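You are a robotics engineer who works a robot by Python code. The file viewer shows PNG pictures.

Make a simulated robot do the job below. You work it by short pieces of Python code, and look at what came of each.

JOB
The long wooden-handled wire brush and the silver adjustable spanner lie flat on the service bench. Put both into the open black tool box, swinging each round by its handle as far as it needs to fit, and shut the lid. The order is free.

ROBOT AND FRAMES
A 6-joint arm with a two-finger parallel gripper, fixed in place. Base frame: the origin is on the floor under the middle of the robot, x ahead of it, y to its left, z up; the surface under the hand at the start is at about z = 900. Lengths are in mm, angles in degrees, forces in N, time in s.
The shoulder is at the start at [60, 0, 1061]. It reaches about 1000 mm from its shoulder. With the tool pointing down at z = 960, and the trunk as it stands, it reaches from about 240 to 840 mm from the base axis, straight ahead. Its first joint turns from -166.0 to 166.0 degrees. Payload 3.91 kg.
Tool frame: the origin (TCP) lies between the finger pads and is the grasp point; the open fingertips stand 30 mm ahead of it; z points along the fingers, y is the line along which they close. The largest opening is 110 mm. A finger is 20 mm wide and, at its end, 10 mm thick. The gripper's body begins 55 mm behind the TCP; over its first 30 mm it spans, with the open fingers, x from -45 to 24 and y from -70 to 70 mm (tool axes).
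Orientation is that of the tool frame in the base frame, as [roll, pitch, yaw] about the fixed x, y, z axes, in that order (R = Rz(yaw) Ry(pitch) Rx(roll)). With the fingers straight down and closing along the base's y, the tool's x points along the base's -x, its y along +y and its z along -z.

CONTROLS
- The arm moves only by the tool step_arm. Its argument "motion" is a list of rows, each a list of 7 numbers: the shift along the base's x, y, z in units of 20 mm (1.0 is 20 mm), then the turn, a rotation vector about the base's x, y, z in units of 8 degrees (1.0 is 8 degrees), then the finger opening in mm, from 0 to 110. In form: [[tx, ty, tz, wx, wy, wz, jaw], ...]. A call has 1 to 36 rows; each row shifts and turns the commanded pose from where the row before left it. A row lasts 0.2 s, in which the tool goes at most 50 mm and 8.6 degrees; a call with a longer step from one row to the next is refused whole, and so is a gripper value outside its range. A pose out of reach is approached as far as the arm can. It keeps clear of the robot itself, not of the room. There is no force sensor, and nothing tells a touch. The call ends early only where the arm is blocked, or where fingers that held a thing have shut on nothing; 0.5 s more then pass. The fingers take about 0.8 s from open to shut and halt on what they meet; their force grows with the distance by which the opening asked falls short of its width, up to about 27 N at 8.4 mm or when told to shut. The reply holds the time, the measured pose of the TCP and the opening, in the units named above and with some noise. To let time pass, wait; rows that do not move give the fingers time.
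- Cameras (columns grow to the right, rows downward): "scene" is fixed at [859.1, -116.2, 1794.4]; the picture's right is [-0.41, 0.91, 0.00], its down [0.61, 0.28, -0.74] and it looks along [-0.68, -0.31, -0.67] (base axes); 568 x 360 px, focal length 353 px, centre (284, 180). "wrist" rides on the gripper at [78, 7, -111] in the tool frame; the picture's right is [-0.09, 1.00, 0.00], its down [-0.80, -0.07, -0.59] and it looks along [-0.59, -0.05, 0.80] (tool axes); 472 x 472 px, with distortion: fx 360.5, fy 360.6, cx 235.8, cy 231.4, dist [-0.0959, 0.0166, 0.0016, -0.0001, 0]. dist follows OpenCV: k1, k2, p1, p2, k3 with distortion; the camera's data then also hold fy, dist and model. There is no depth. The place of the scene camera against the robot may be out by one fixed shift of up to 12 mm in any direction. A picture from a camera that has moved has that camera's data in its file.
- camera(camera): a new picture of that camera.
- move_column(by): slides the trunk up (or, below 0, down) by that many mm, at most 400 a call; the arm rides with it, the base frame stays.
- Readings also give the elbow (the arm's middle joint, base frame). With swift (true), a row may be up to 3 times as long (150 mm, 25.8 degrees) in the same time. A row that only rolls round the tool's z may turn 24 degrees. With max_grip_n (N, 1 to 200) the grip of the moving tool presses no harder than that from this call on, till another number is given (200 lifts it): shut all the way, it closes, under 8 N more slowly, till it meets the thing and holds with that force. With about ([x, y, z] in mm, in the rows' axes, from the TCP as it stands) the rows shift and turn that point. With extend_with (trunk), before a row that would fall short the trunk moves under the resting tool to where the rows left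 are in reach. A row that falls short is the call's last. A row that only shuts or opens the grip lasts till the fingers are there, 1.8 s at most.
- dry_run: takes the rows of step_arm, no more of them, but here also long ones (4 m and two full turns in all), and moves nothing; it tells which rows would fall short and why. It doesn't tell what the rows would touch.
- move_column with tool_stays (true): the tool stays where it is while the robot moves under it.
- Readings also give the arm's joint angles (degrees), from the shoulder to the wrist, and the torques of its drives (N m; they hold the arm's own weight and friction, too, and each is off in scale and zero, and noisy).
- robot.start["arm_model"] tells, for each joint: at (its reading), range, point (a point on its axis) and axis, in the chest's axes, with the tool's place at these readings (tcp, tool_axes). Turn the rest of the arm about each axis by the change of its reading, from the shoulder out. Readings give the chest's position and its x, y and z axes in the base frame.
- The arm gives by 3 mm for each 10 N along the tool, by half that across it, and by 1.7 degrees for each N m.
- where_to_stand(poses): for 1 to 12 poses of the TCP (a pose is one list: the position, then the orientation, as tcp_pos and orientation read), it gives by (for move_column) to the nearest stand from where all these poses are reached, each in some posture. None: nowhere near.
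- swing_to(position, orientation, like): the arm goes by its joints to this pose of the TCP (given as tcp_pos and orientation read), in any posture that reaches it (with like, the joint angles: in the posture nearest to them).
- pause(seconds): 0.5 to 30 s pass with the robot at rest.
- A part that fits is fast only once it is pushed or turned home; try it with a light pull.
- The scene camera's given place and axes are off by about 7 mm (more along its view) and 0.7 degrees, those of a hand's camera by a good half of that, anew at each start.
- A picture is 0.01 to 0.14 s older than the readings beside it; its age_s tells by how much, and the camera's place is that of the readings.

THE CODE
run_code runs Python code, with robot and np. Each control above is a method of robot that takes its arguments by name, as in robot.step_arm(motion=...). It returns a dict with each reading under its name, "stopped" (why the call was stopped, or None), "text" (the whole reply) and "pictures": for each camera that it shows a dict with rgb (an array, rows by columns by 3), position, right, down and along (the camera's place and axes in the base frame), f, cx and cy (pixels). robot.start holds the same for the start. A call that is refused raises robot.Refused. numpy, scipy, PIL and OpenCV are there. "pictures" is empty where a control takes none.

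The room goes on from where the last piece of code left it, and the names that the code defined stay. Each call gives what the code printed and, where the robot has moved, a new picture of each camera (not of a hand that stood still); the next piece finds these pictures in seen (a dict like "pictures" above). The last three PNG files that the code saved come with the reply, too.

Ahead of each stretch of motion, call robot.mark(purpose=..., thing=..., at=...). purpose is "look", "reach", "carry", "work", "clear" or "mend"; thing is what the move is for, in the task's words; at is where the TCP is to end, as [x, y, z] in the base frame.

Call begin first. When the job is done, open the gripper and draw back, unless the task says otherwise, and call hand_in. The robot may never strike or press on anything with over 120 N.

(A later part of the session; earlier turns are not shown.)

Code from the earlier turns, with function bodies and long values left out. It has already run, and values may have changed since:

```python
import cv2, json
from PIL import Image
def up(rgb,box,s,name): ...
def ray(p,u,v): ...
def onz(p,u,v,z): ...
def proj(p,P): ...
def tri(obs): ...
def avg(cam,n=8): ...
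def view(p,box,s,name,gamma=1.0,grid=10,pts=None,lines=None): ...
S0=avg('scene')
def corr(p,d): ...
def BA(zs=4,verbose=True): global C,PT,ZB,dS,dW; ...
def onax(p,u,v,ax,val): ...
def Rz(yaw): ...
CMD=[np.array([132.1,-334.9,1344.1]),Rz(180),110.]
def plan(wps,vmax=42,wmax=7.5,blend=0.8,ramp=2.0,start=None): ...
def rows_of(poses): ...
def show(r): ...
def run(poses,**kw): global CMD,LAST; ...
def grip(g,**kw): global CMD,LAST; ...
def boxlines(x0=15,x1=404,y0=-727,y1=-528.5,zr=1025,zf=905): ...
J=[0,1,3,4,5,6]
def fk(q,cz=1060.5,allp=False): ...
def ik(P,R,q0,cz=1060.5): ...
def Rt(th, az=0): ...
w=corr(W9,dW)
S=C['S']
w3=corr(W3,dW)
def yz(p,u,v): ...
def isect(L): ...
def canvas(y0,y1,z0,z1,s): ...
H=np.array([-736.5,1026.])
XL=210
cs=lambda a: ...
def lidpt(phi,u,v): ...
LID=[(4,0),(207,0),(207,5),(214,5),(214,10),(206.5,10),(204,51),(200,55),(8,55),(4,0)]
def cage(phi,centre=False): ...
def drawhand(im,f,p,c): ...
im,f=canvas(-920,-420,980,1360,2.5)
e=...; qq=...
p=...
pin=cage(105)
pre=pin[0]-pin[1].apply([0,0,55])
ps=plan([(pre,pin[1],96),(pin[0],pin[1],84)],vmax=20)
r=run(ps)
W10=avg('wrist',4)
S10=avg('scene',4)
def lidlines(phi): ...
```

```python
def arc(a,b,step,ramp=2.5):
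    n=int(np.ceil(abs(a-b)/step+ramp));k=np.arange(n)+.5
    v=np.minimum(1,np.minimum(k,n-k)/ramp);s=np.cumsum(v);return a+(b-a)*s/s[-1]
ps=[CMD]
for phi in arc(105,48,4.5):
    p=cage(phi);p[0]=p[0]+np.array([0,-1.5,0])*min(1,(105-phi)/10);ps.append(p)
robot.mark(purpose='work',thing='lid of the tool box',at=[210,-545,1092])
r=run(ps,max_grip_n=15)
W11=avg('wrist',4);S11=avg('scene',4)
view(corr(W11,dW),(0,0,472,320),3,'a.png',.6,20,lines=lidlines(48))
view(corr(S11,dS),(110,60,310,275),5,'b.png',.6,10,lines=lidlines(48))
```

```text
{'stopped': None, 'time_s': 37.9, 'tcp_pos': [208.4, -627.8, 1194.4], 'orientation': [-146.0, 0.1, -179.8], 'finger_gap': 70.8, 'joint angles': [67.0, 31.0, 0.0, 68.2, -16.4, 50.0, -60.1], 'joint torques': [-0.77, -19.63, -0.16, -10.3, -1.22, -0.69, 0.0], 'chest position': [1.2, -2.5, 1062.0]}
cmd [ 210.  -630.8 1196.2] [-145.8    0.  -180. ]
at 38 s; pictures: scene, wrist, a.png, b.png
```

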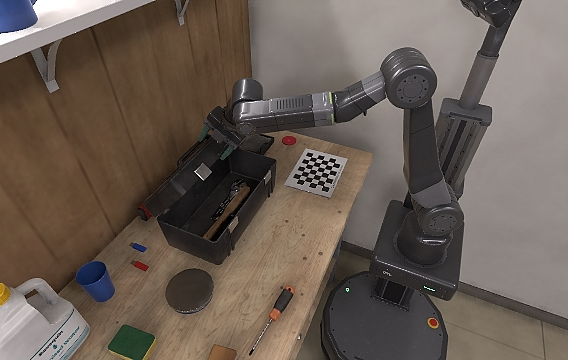

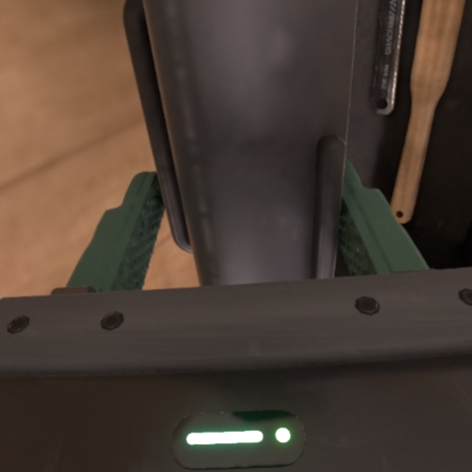

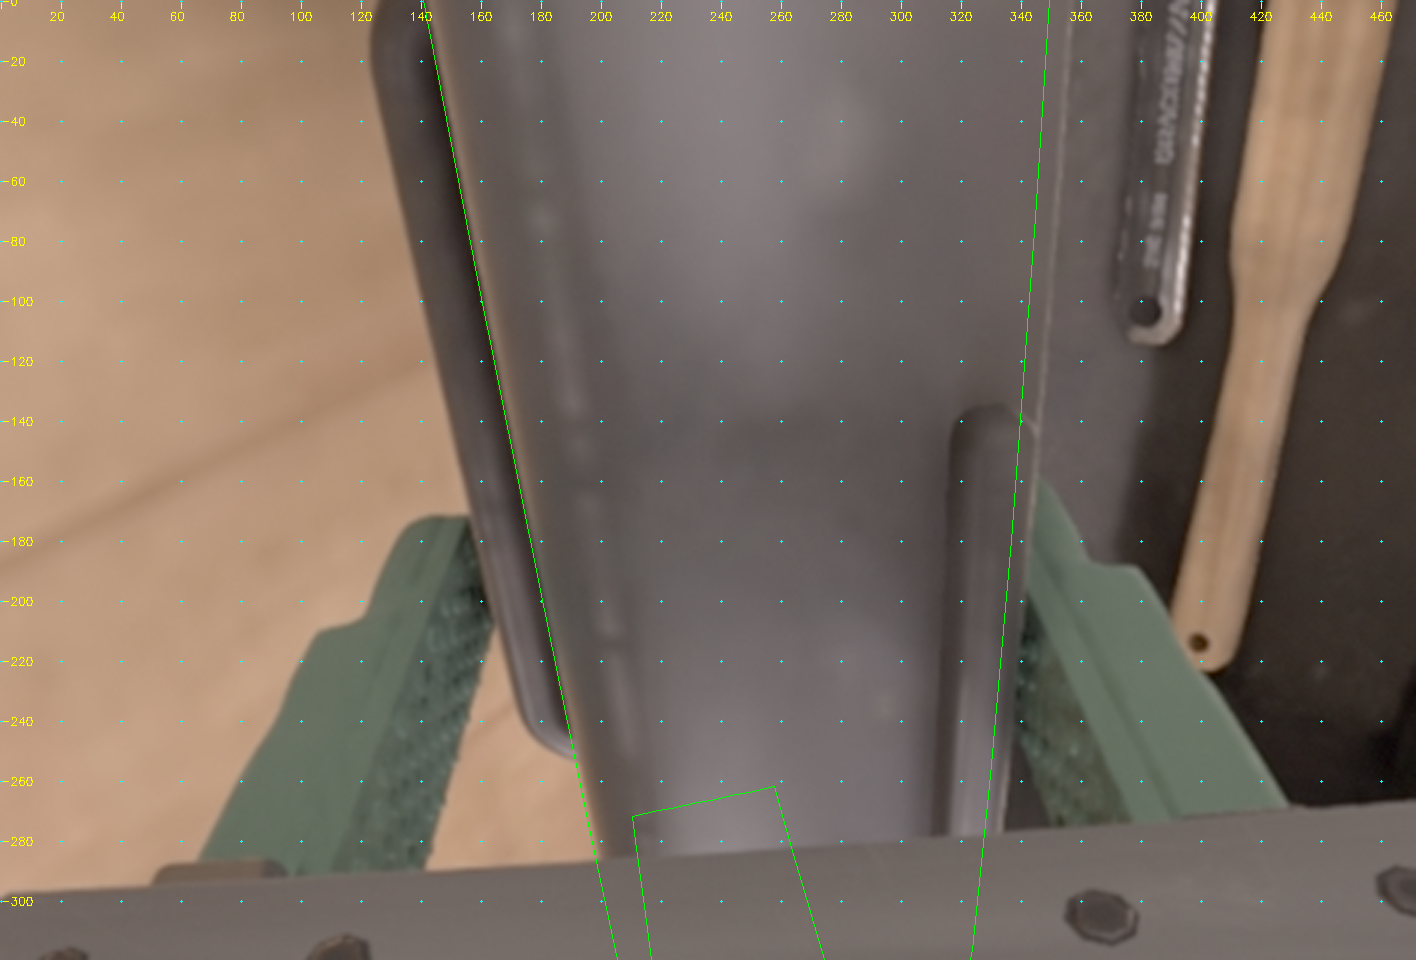

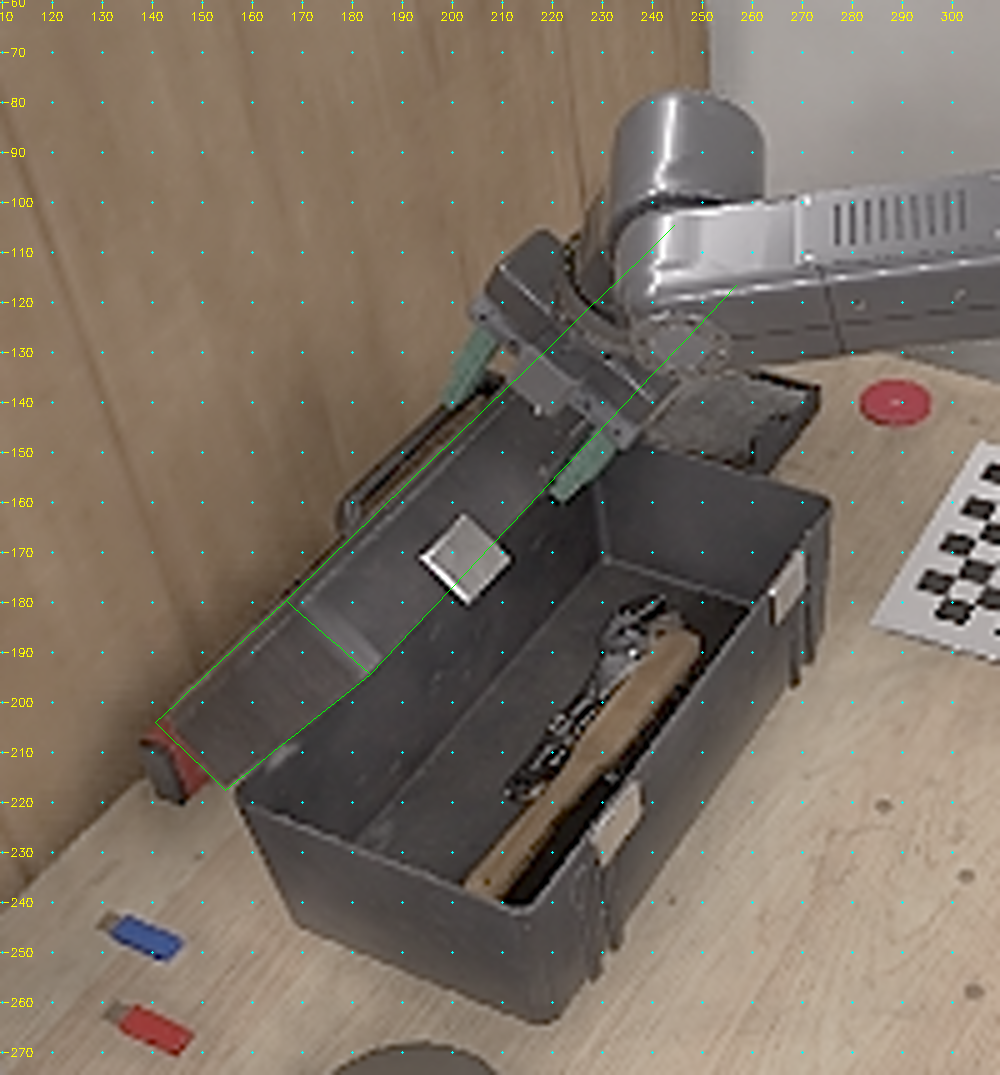

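```python
w=corr(W11,dW);S=corr(S11,dS)
def tolid(phi,P): q_=np.array(P[-2:])-H;return np.array([q_@cs(phi),q_@cs(phi+90)])
for a,b in[((179.5,161),(181,238)),((205,137),(132,12))]:
    X,e=tri([(S,*a),(w,*b)]);print(X,e,tolid(47.5,X))
def cage2(phi):
    th=np.interp(phi,[7,48],[41,55.8]);d=-cs(th);n=cs(th-90)
    dA=np.interp(phi,[7,30,55],[7,0,-6])
    A=lidpt(phi,207,0)
    pts=np.concatenate([np.linspace(lidpt(phi,*a),lidpt(phi,*b),200) for a,b in zip(LID[:-1],LID[1:])])[200:]
    dd=(pts-A)@d+dA;nn=(pts-A)@n;m=dd<=30
    lo,hi=nn[m].min(),nn[m].max()
    gap=hi-lo+np.interp(phi,[7,35,48],[14,16,10])
    return [np.r_[XL,A-dA*d+(hi-gap/2)*n],Rt(th),float(gap)]
qq=np.array(r['joint angles'])[J]
for phi in[48,40,30,20,12,7.5]:
    p=cage2(phi);qq,e=ik(p[0],p[1],qq)
    print(phi,p[0],round(p[2],1),qq,'low tip',p[0]+p[1].apply([0,p[2]/2,30]),p[0]+p[1].apply([0,p[2]/2+10,30]),'upper in lid',tolid(phi,p[0]+p[1].apply([0,-p[2]/2-10,30])))
for dy in(15,30,50): qq,e=ik(p[0]+[0,dy,0],p[1],qq);print(dy,qq)
```

```text
[ 278.1 -712.5 1152.6] [0.4, 0.4] [109.6  67.8]
[ 140.8 -718.6 1146.7] [1.2, 1.2] [101.1  68.4]
48 [ 210.  -629.4 1196. ] 70.2 [ 67.1  31.5  67.5 -16.5  50.1 -60. ] low tip [ 210.  -617.3 1151.4] [ 210.  -609.  1145.8] upper in lid [162.1  74.8]
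40 [ 210.  -610.3 1180.5] 77.5 [ 66.1  29.   75.7 -21.1  42.7 -54.7] low tip [ 210.  -597.5 1133.2] [ 210.  -589.5 1127.2] upper in lid [155.9  78. ]
30 [ 210.  -589.2 1157. ] 84.2 [ 65.1  27.1  85.5 -30.   33.2 -44.8] low tip [ 210.  -576.8 1106.8] [ 210.  -569.2 1100.2] upper in lid [147.5  79. ]
20 [ 210.  -571.7 1130. ] 88.9 [ 65.1  26.5  95.1 -46.6  23.8 -27.6] low tip [ 210.  -560.8 1077.5] [ 210.  -553.7 1070.5] upper in lid [139.8  77.4]
12 [ 210.  -561.6 1106.8] 92.9 [ 67.3  27.3 102.2 -71.5  17.3  -3.5] low tip [ 210.  -552.  1052.4] [ 210.  -545.2 1045. ] upper in lid [133.3  75.8]
7.5 [ 210.  -557.5 1093.4] 95.3 [ 69.8  28.1 105.1 -90.6  15.1  14.3] low tip [ 210.  -548.7 1037.8] [ 210.  -542.1 1030.2] upper in lid [129.4  74.7]
15 [ 69.5  26.6 107.5 -93.5  15.3  17.5]
30 [ 69.1  25.1 109.7 -95.9  15.6  20.2]
50 [ 68.5  23.1 112.6 -98.5  16.2  23.4]
at 38 s; pictures: none, as the robot has not moved
```

```python
ps=[CMD]
for phi in arc(48,8,4.2):
    p=cage2(phi);p[0]=p[0]+np.array([0,-1.5,.5]);ps.append(p)
e=ps[-1]
for dy in(3,8,13,18,23,28,34,40,44):
    ps.append([e[0]+[0,dy,-min(dy,28)/14],e[1],e[2]])
print(len(ps),robot.dry_run(motion=rows_of(ps))['text'])
robot.mark(purpose='work',thing='lid of the tool box',at=ps[-1][0].tolist())
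r=run(ps)
W12=avg('wrist',4);S12=avg('scene',6)
view(corr(W12,dW),(0,0,472,320),3,'a.png',.6,20,lines=lidlines(0))
view(corr(S12,dS),(135,110,310,275),6,'b.png',.6,10)
```

```text
23 every row is in reach
{'stopped': None, 'time_s': 42.7, 'tcp_pos': [209.8, -511.1, 1094.0], 'orientation': [-131.2, -0.1, 179.8], 'finger_gap': 93.8, 'joint angles': [68.3, 23.3, 0.0, 112.1, -97.4, 16.5, 22.4], 'joint torques': [-1.13, -14.22, 0.12, -7.14, -0.06, 0.27, -0.04], 'chest position': [1.0, -2.1, 1062.0]}
cmd [ 210.  -515.4 1093.4] [-131.4    0.   180. ]
at 43 s; pictures: scene, wrist, a.png, b.png
```

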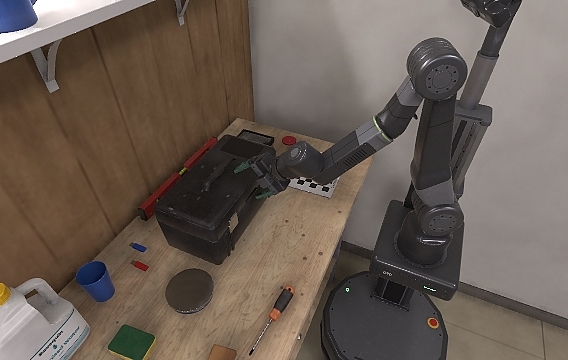

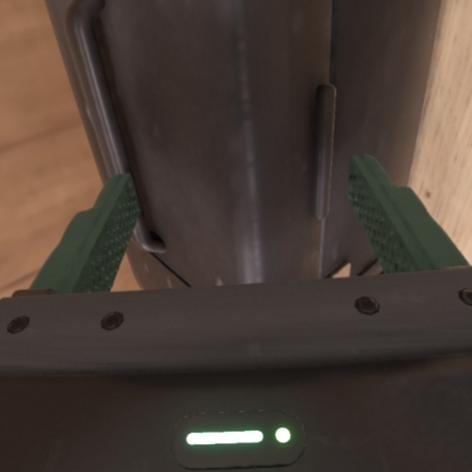

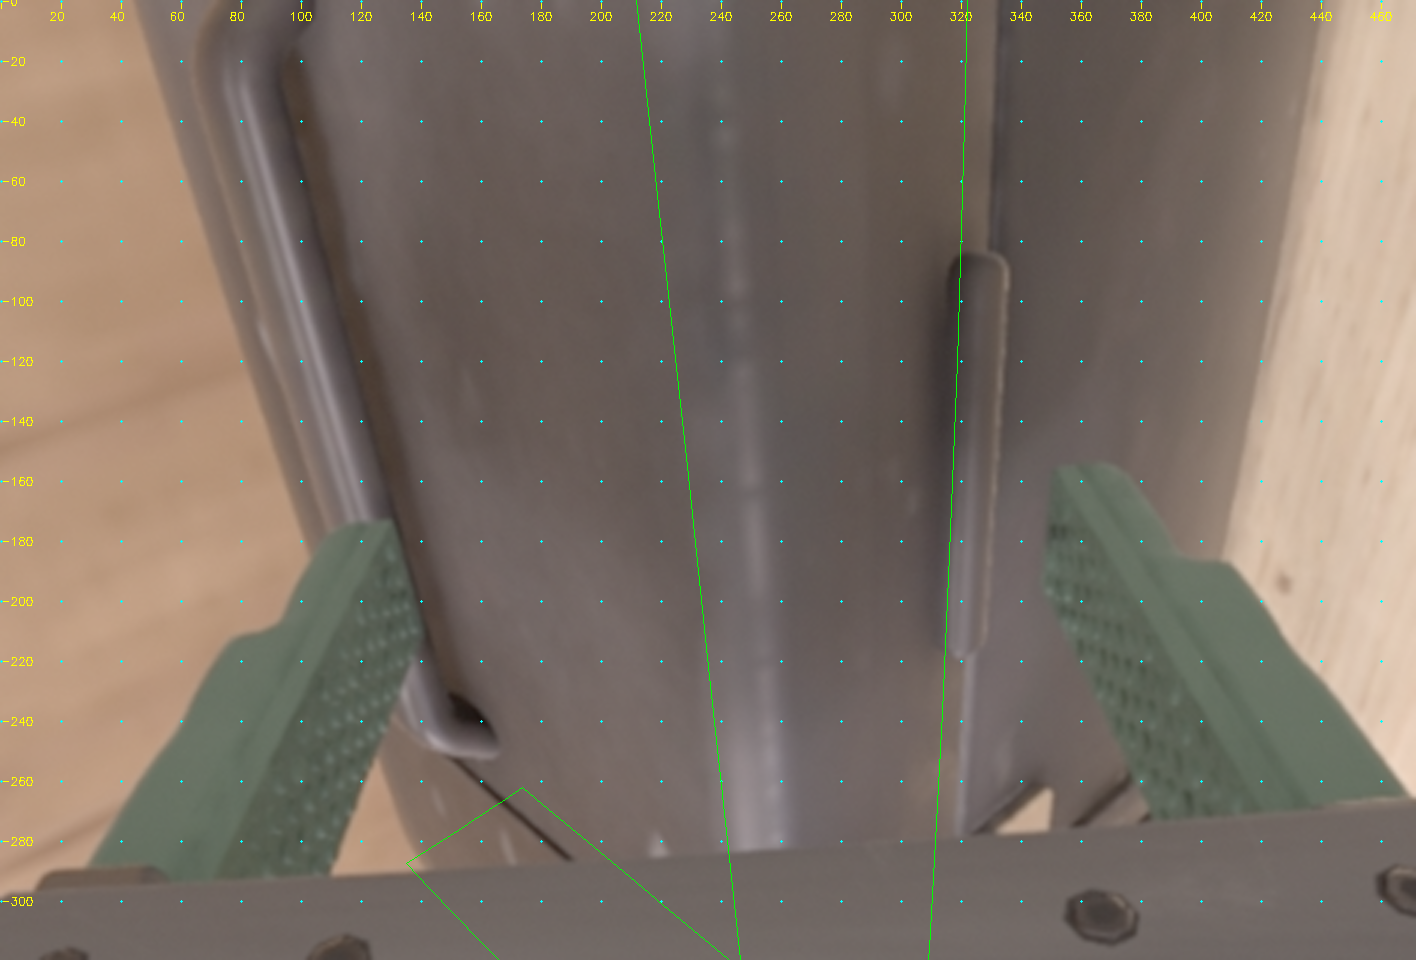

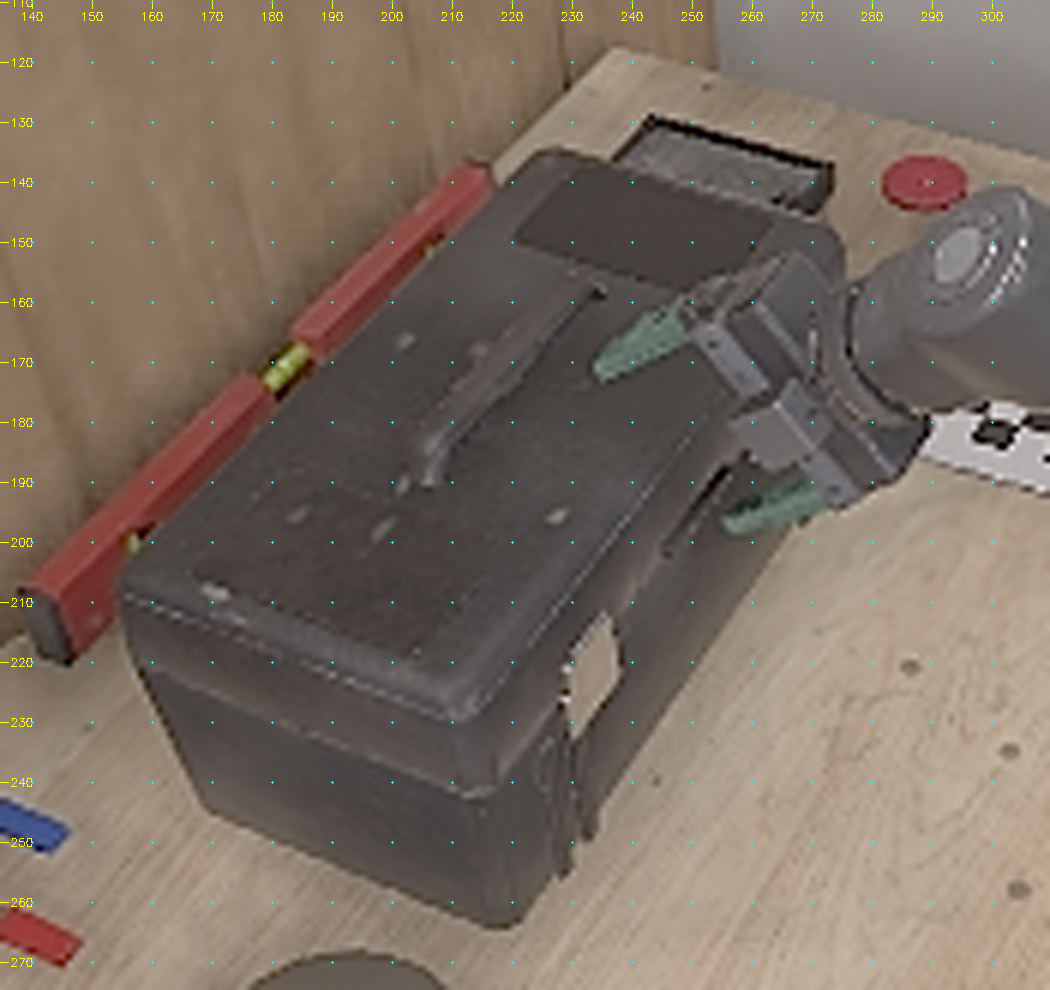

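```python
ps=plan([([205,-435,1215],Rt(55),110)],vmax=32)
print(robot.dry_run(motion=rows_of(ps))['text'])
robot.mark(purpose='clear',thing='lid of the tool box',at=[205,-435,1215])
r=run(ps)
S13=avg('scene',8)
view(corr(S13,dS),(135,110,310,275),6,'a.png',.55,0)
d=np.abs(S13['rgb']-S0['rgb']).max(2);Image.fromarray(cv2.resize((d*4).clip(0,255).astype(np.uint8),None,fx=2,fy=2)).save('b.png')
```

```text
every row is in reach
{'stopped': None, 'time_s': 45.2, 'tcp_pos': [205.4, -432.5, 1213.0], 'orientation': [-145.1, 0.3, 180.0], 'finger_gap': 109.9, 'joint angles': [55.6, 6.3, 0.0, 98.2, -25.4, 48.3, -43.0], 'joint torques': [-1.42, -8.48, -0.03, -9.46, -1.28, -0.51, 0.03], 'chest position': [0.2, -1.0, 1060.2]}
cmd [ 205. -435. 1215.] [-145.    0. -180.]
at 45 s; pictures: scene, wrist, a.png, b.png
```

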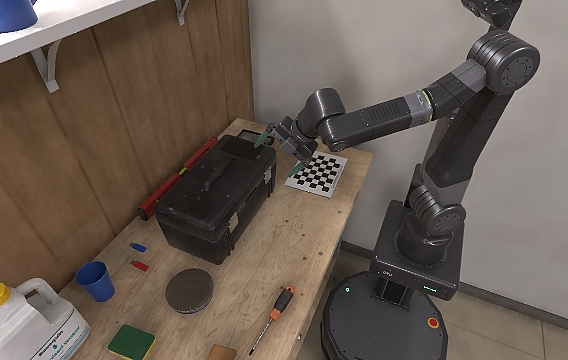

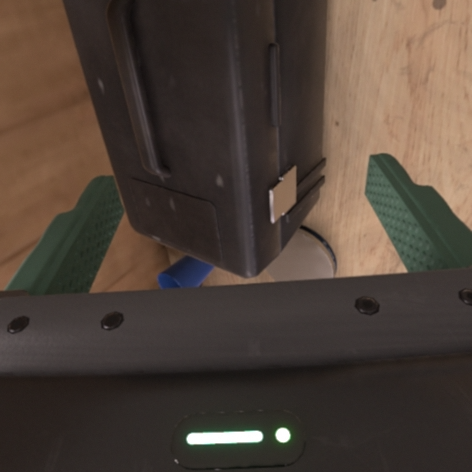

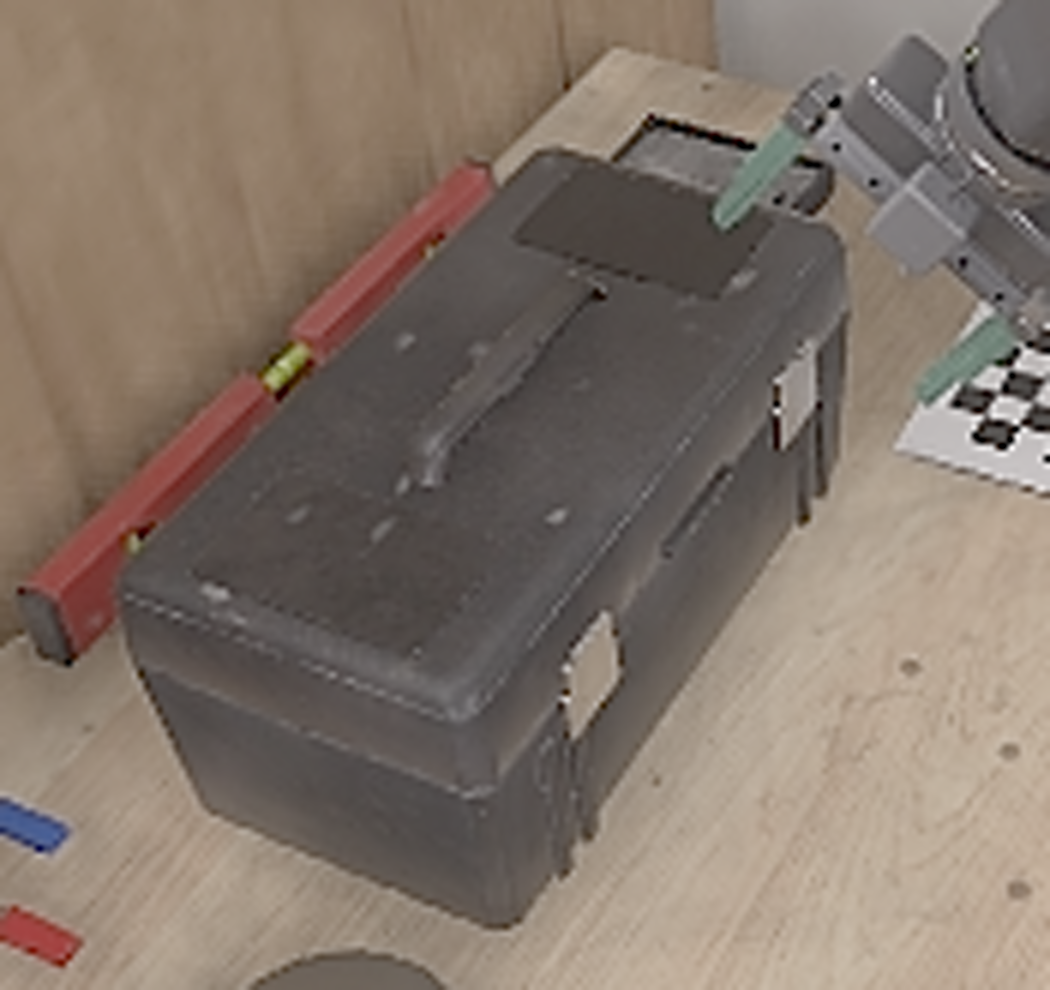

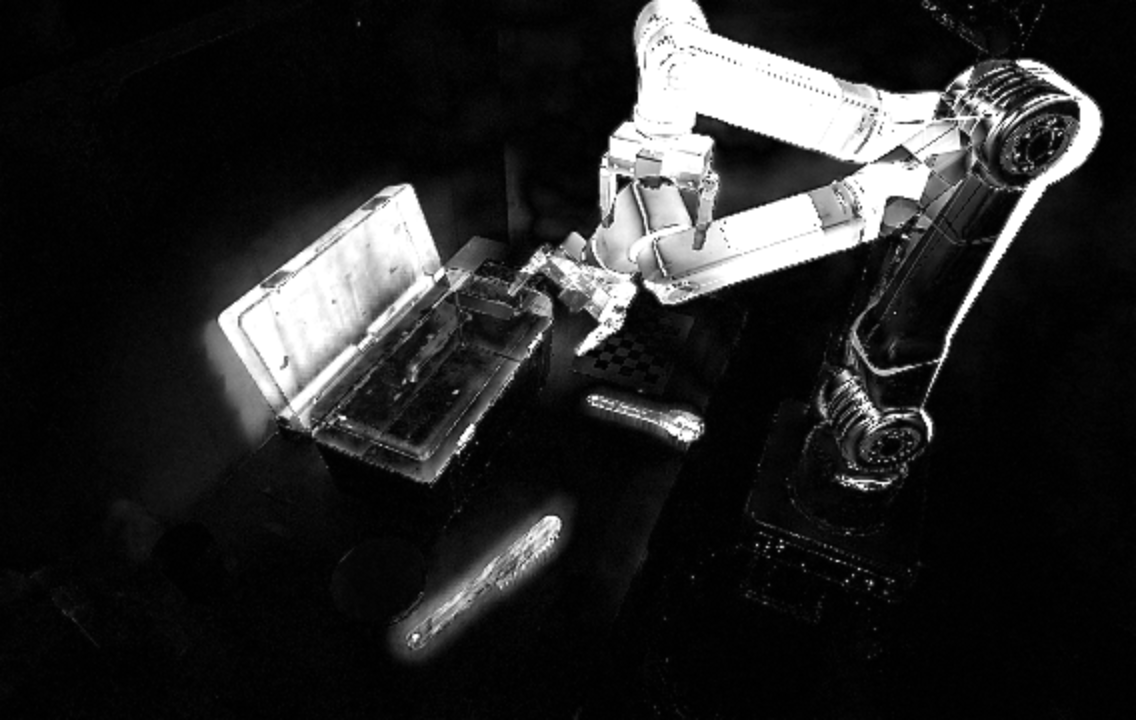

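Request:
hand_in()

```text
Handed in.
```

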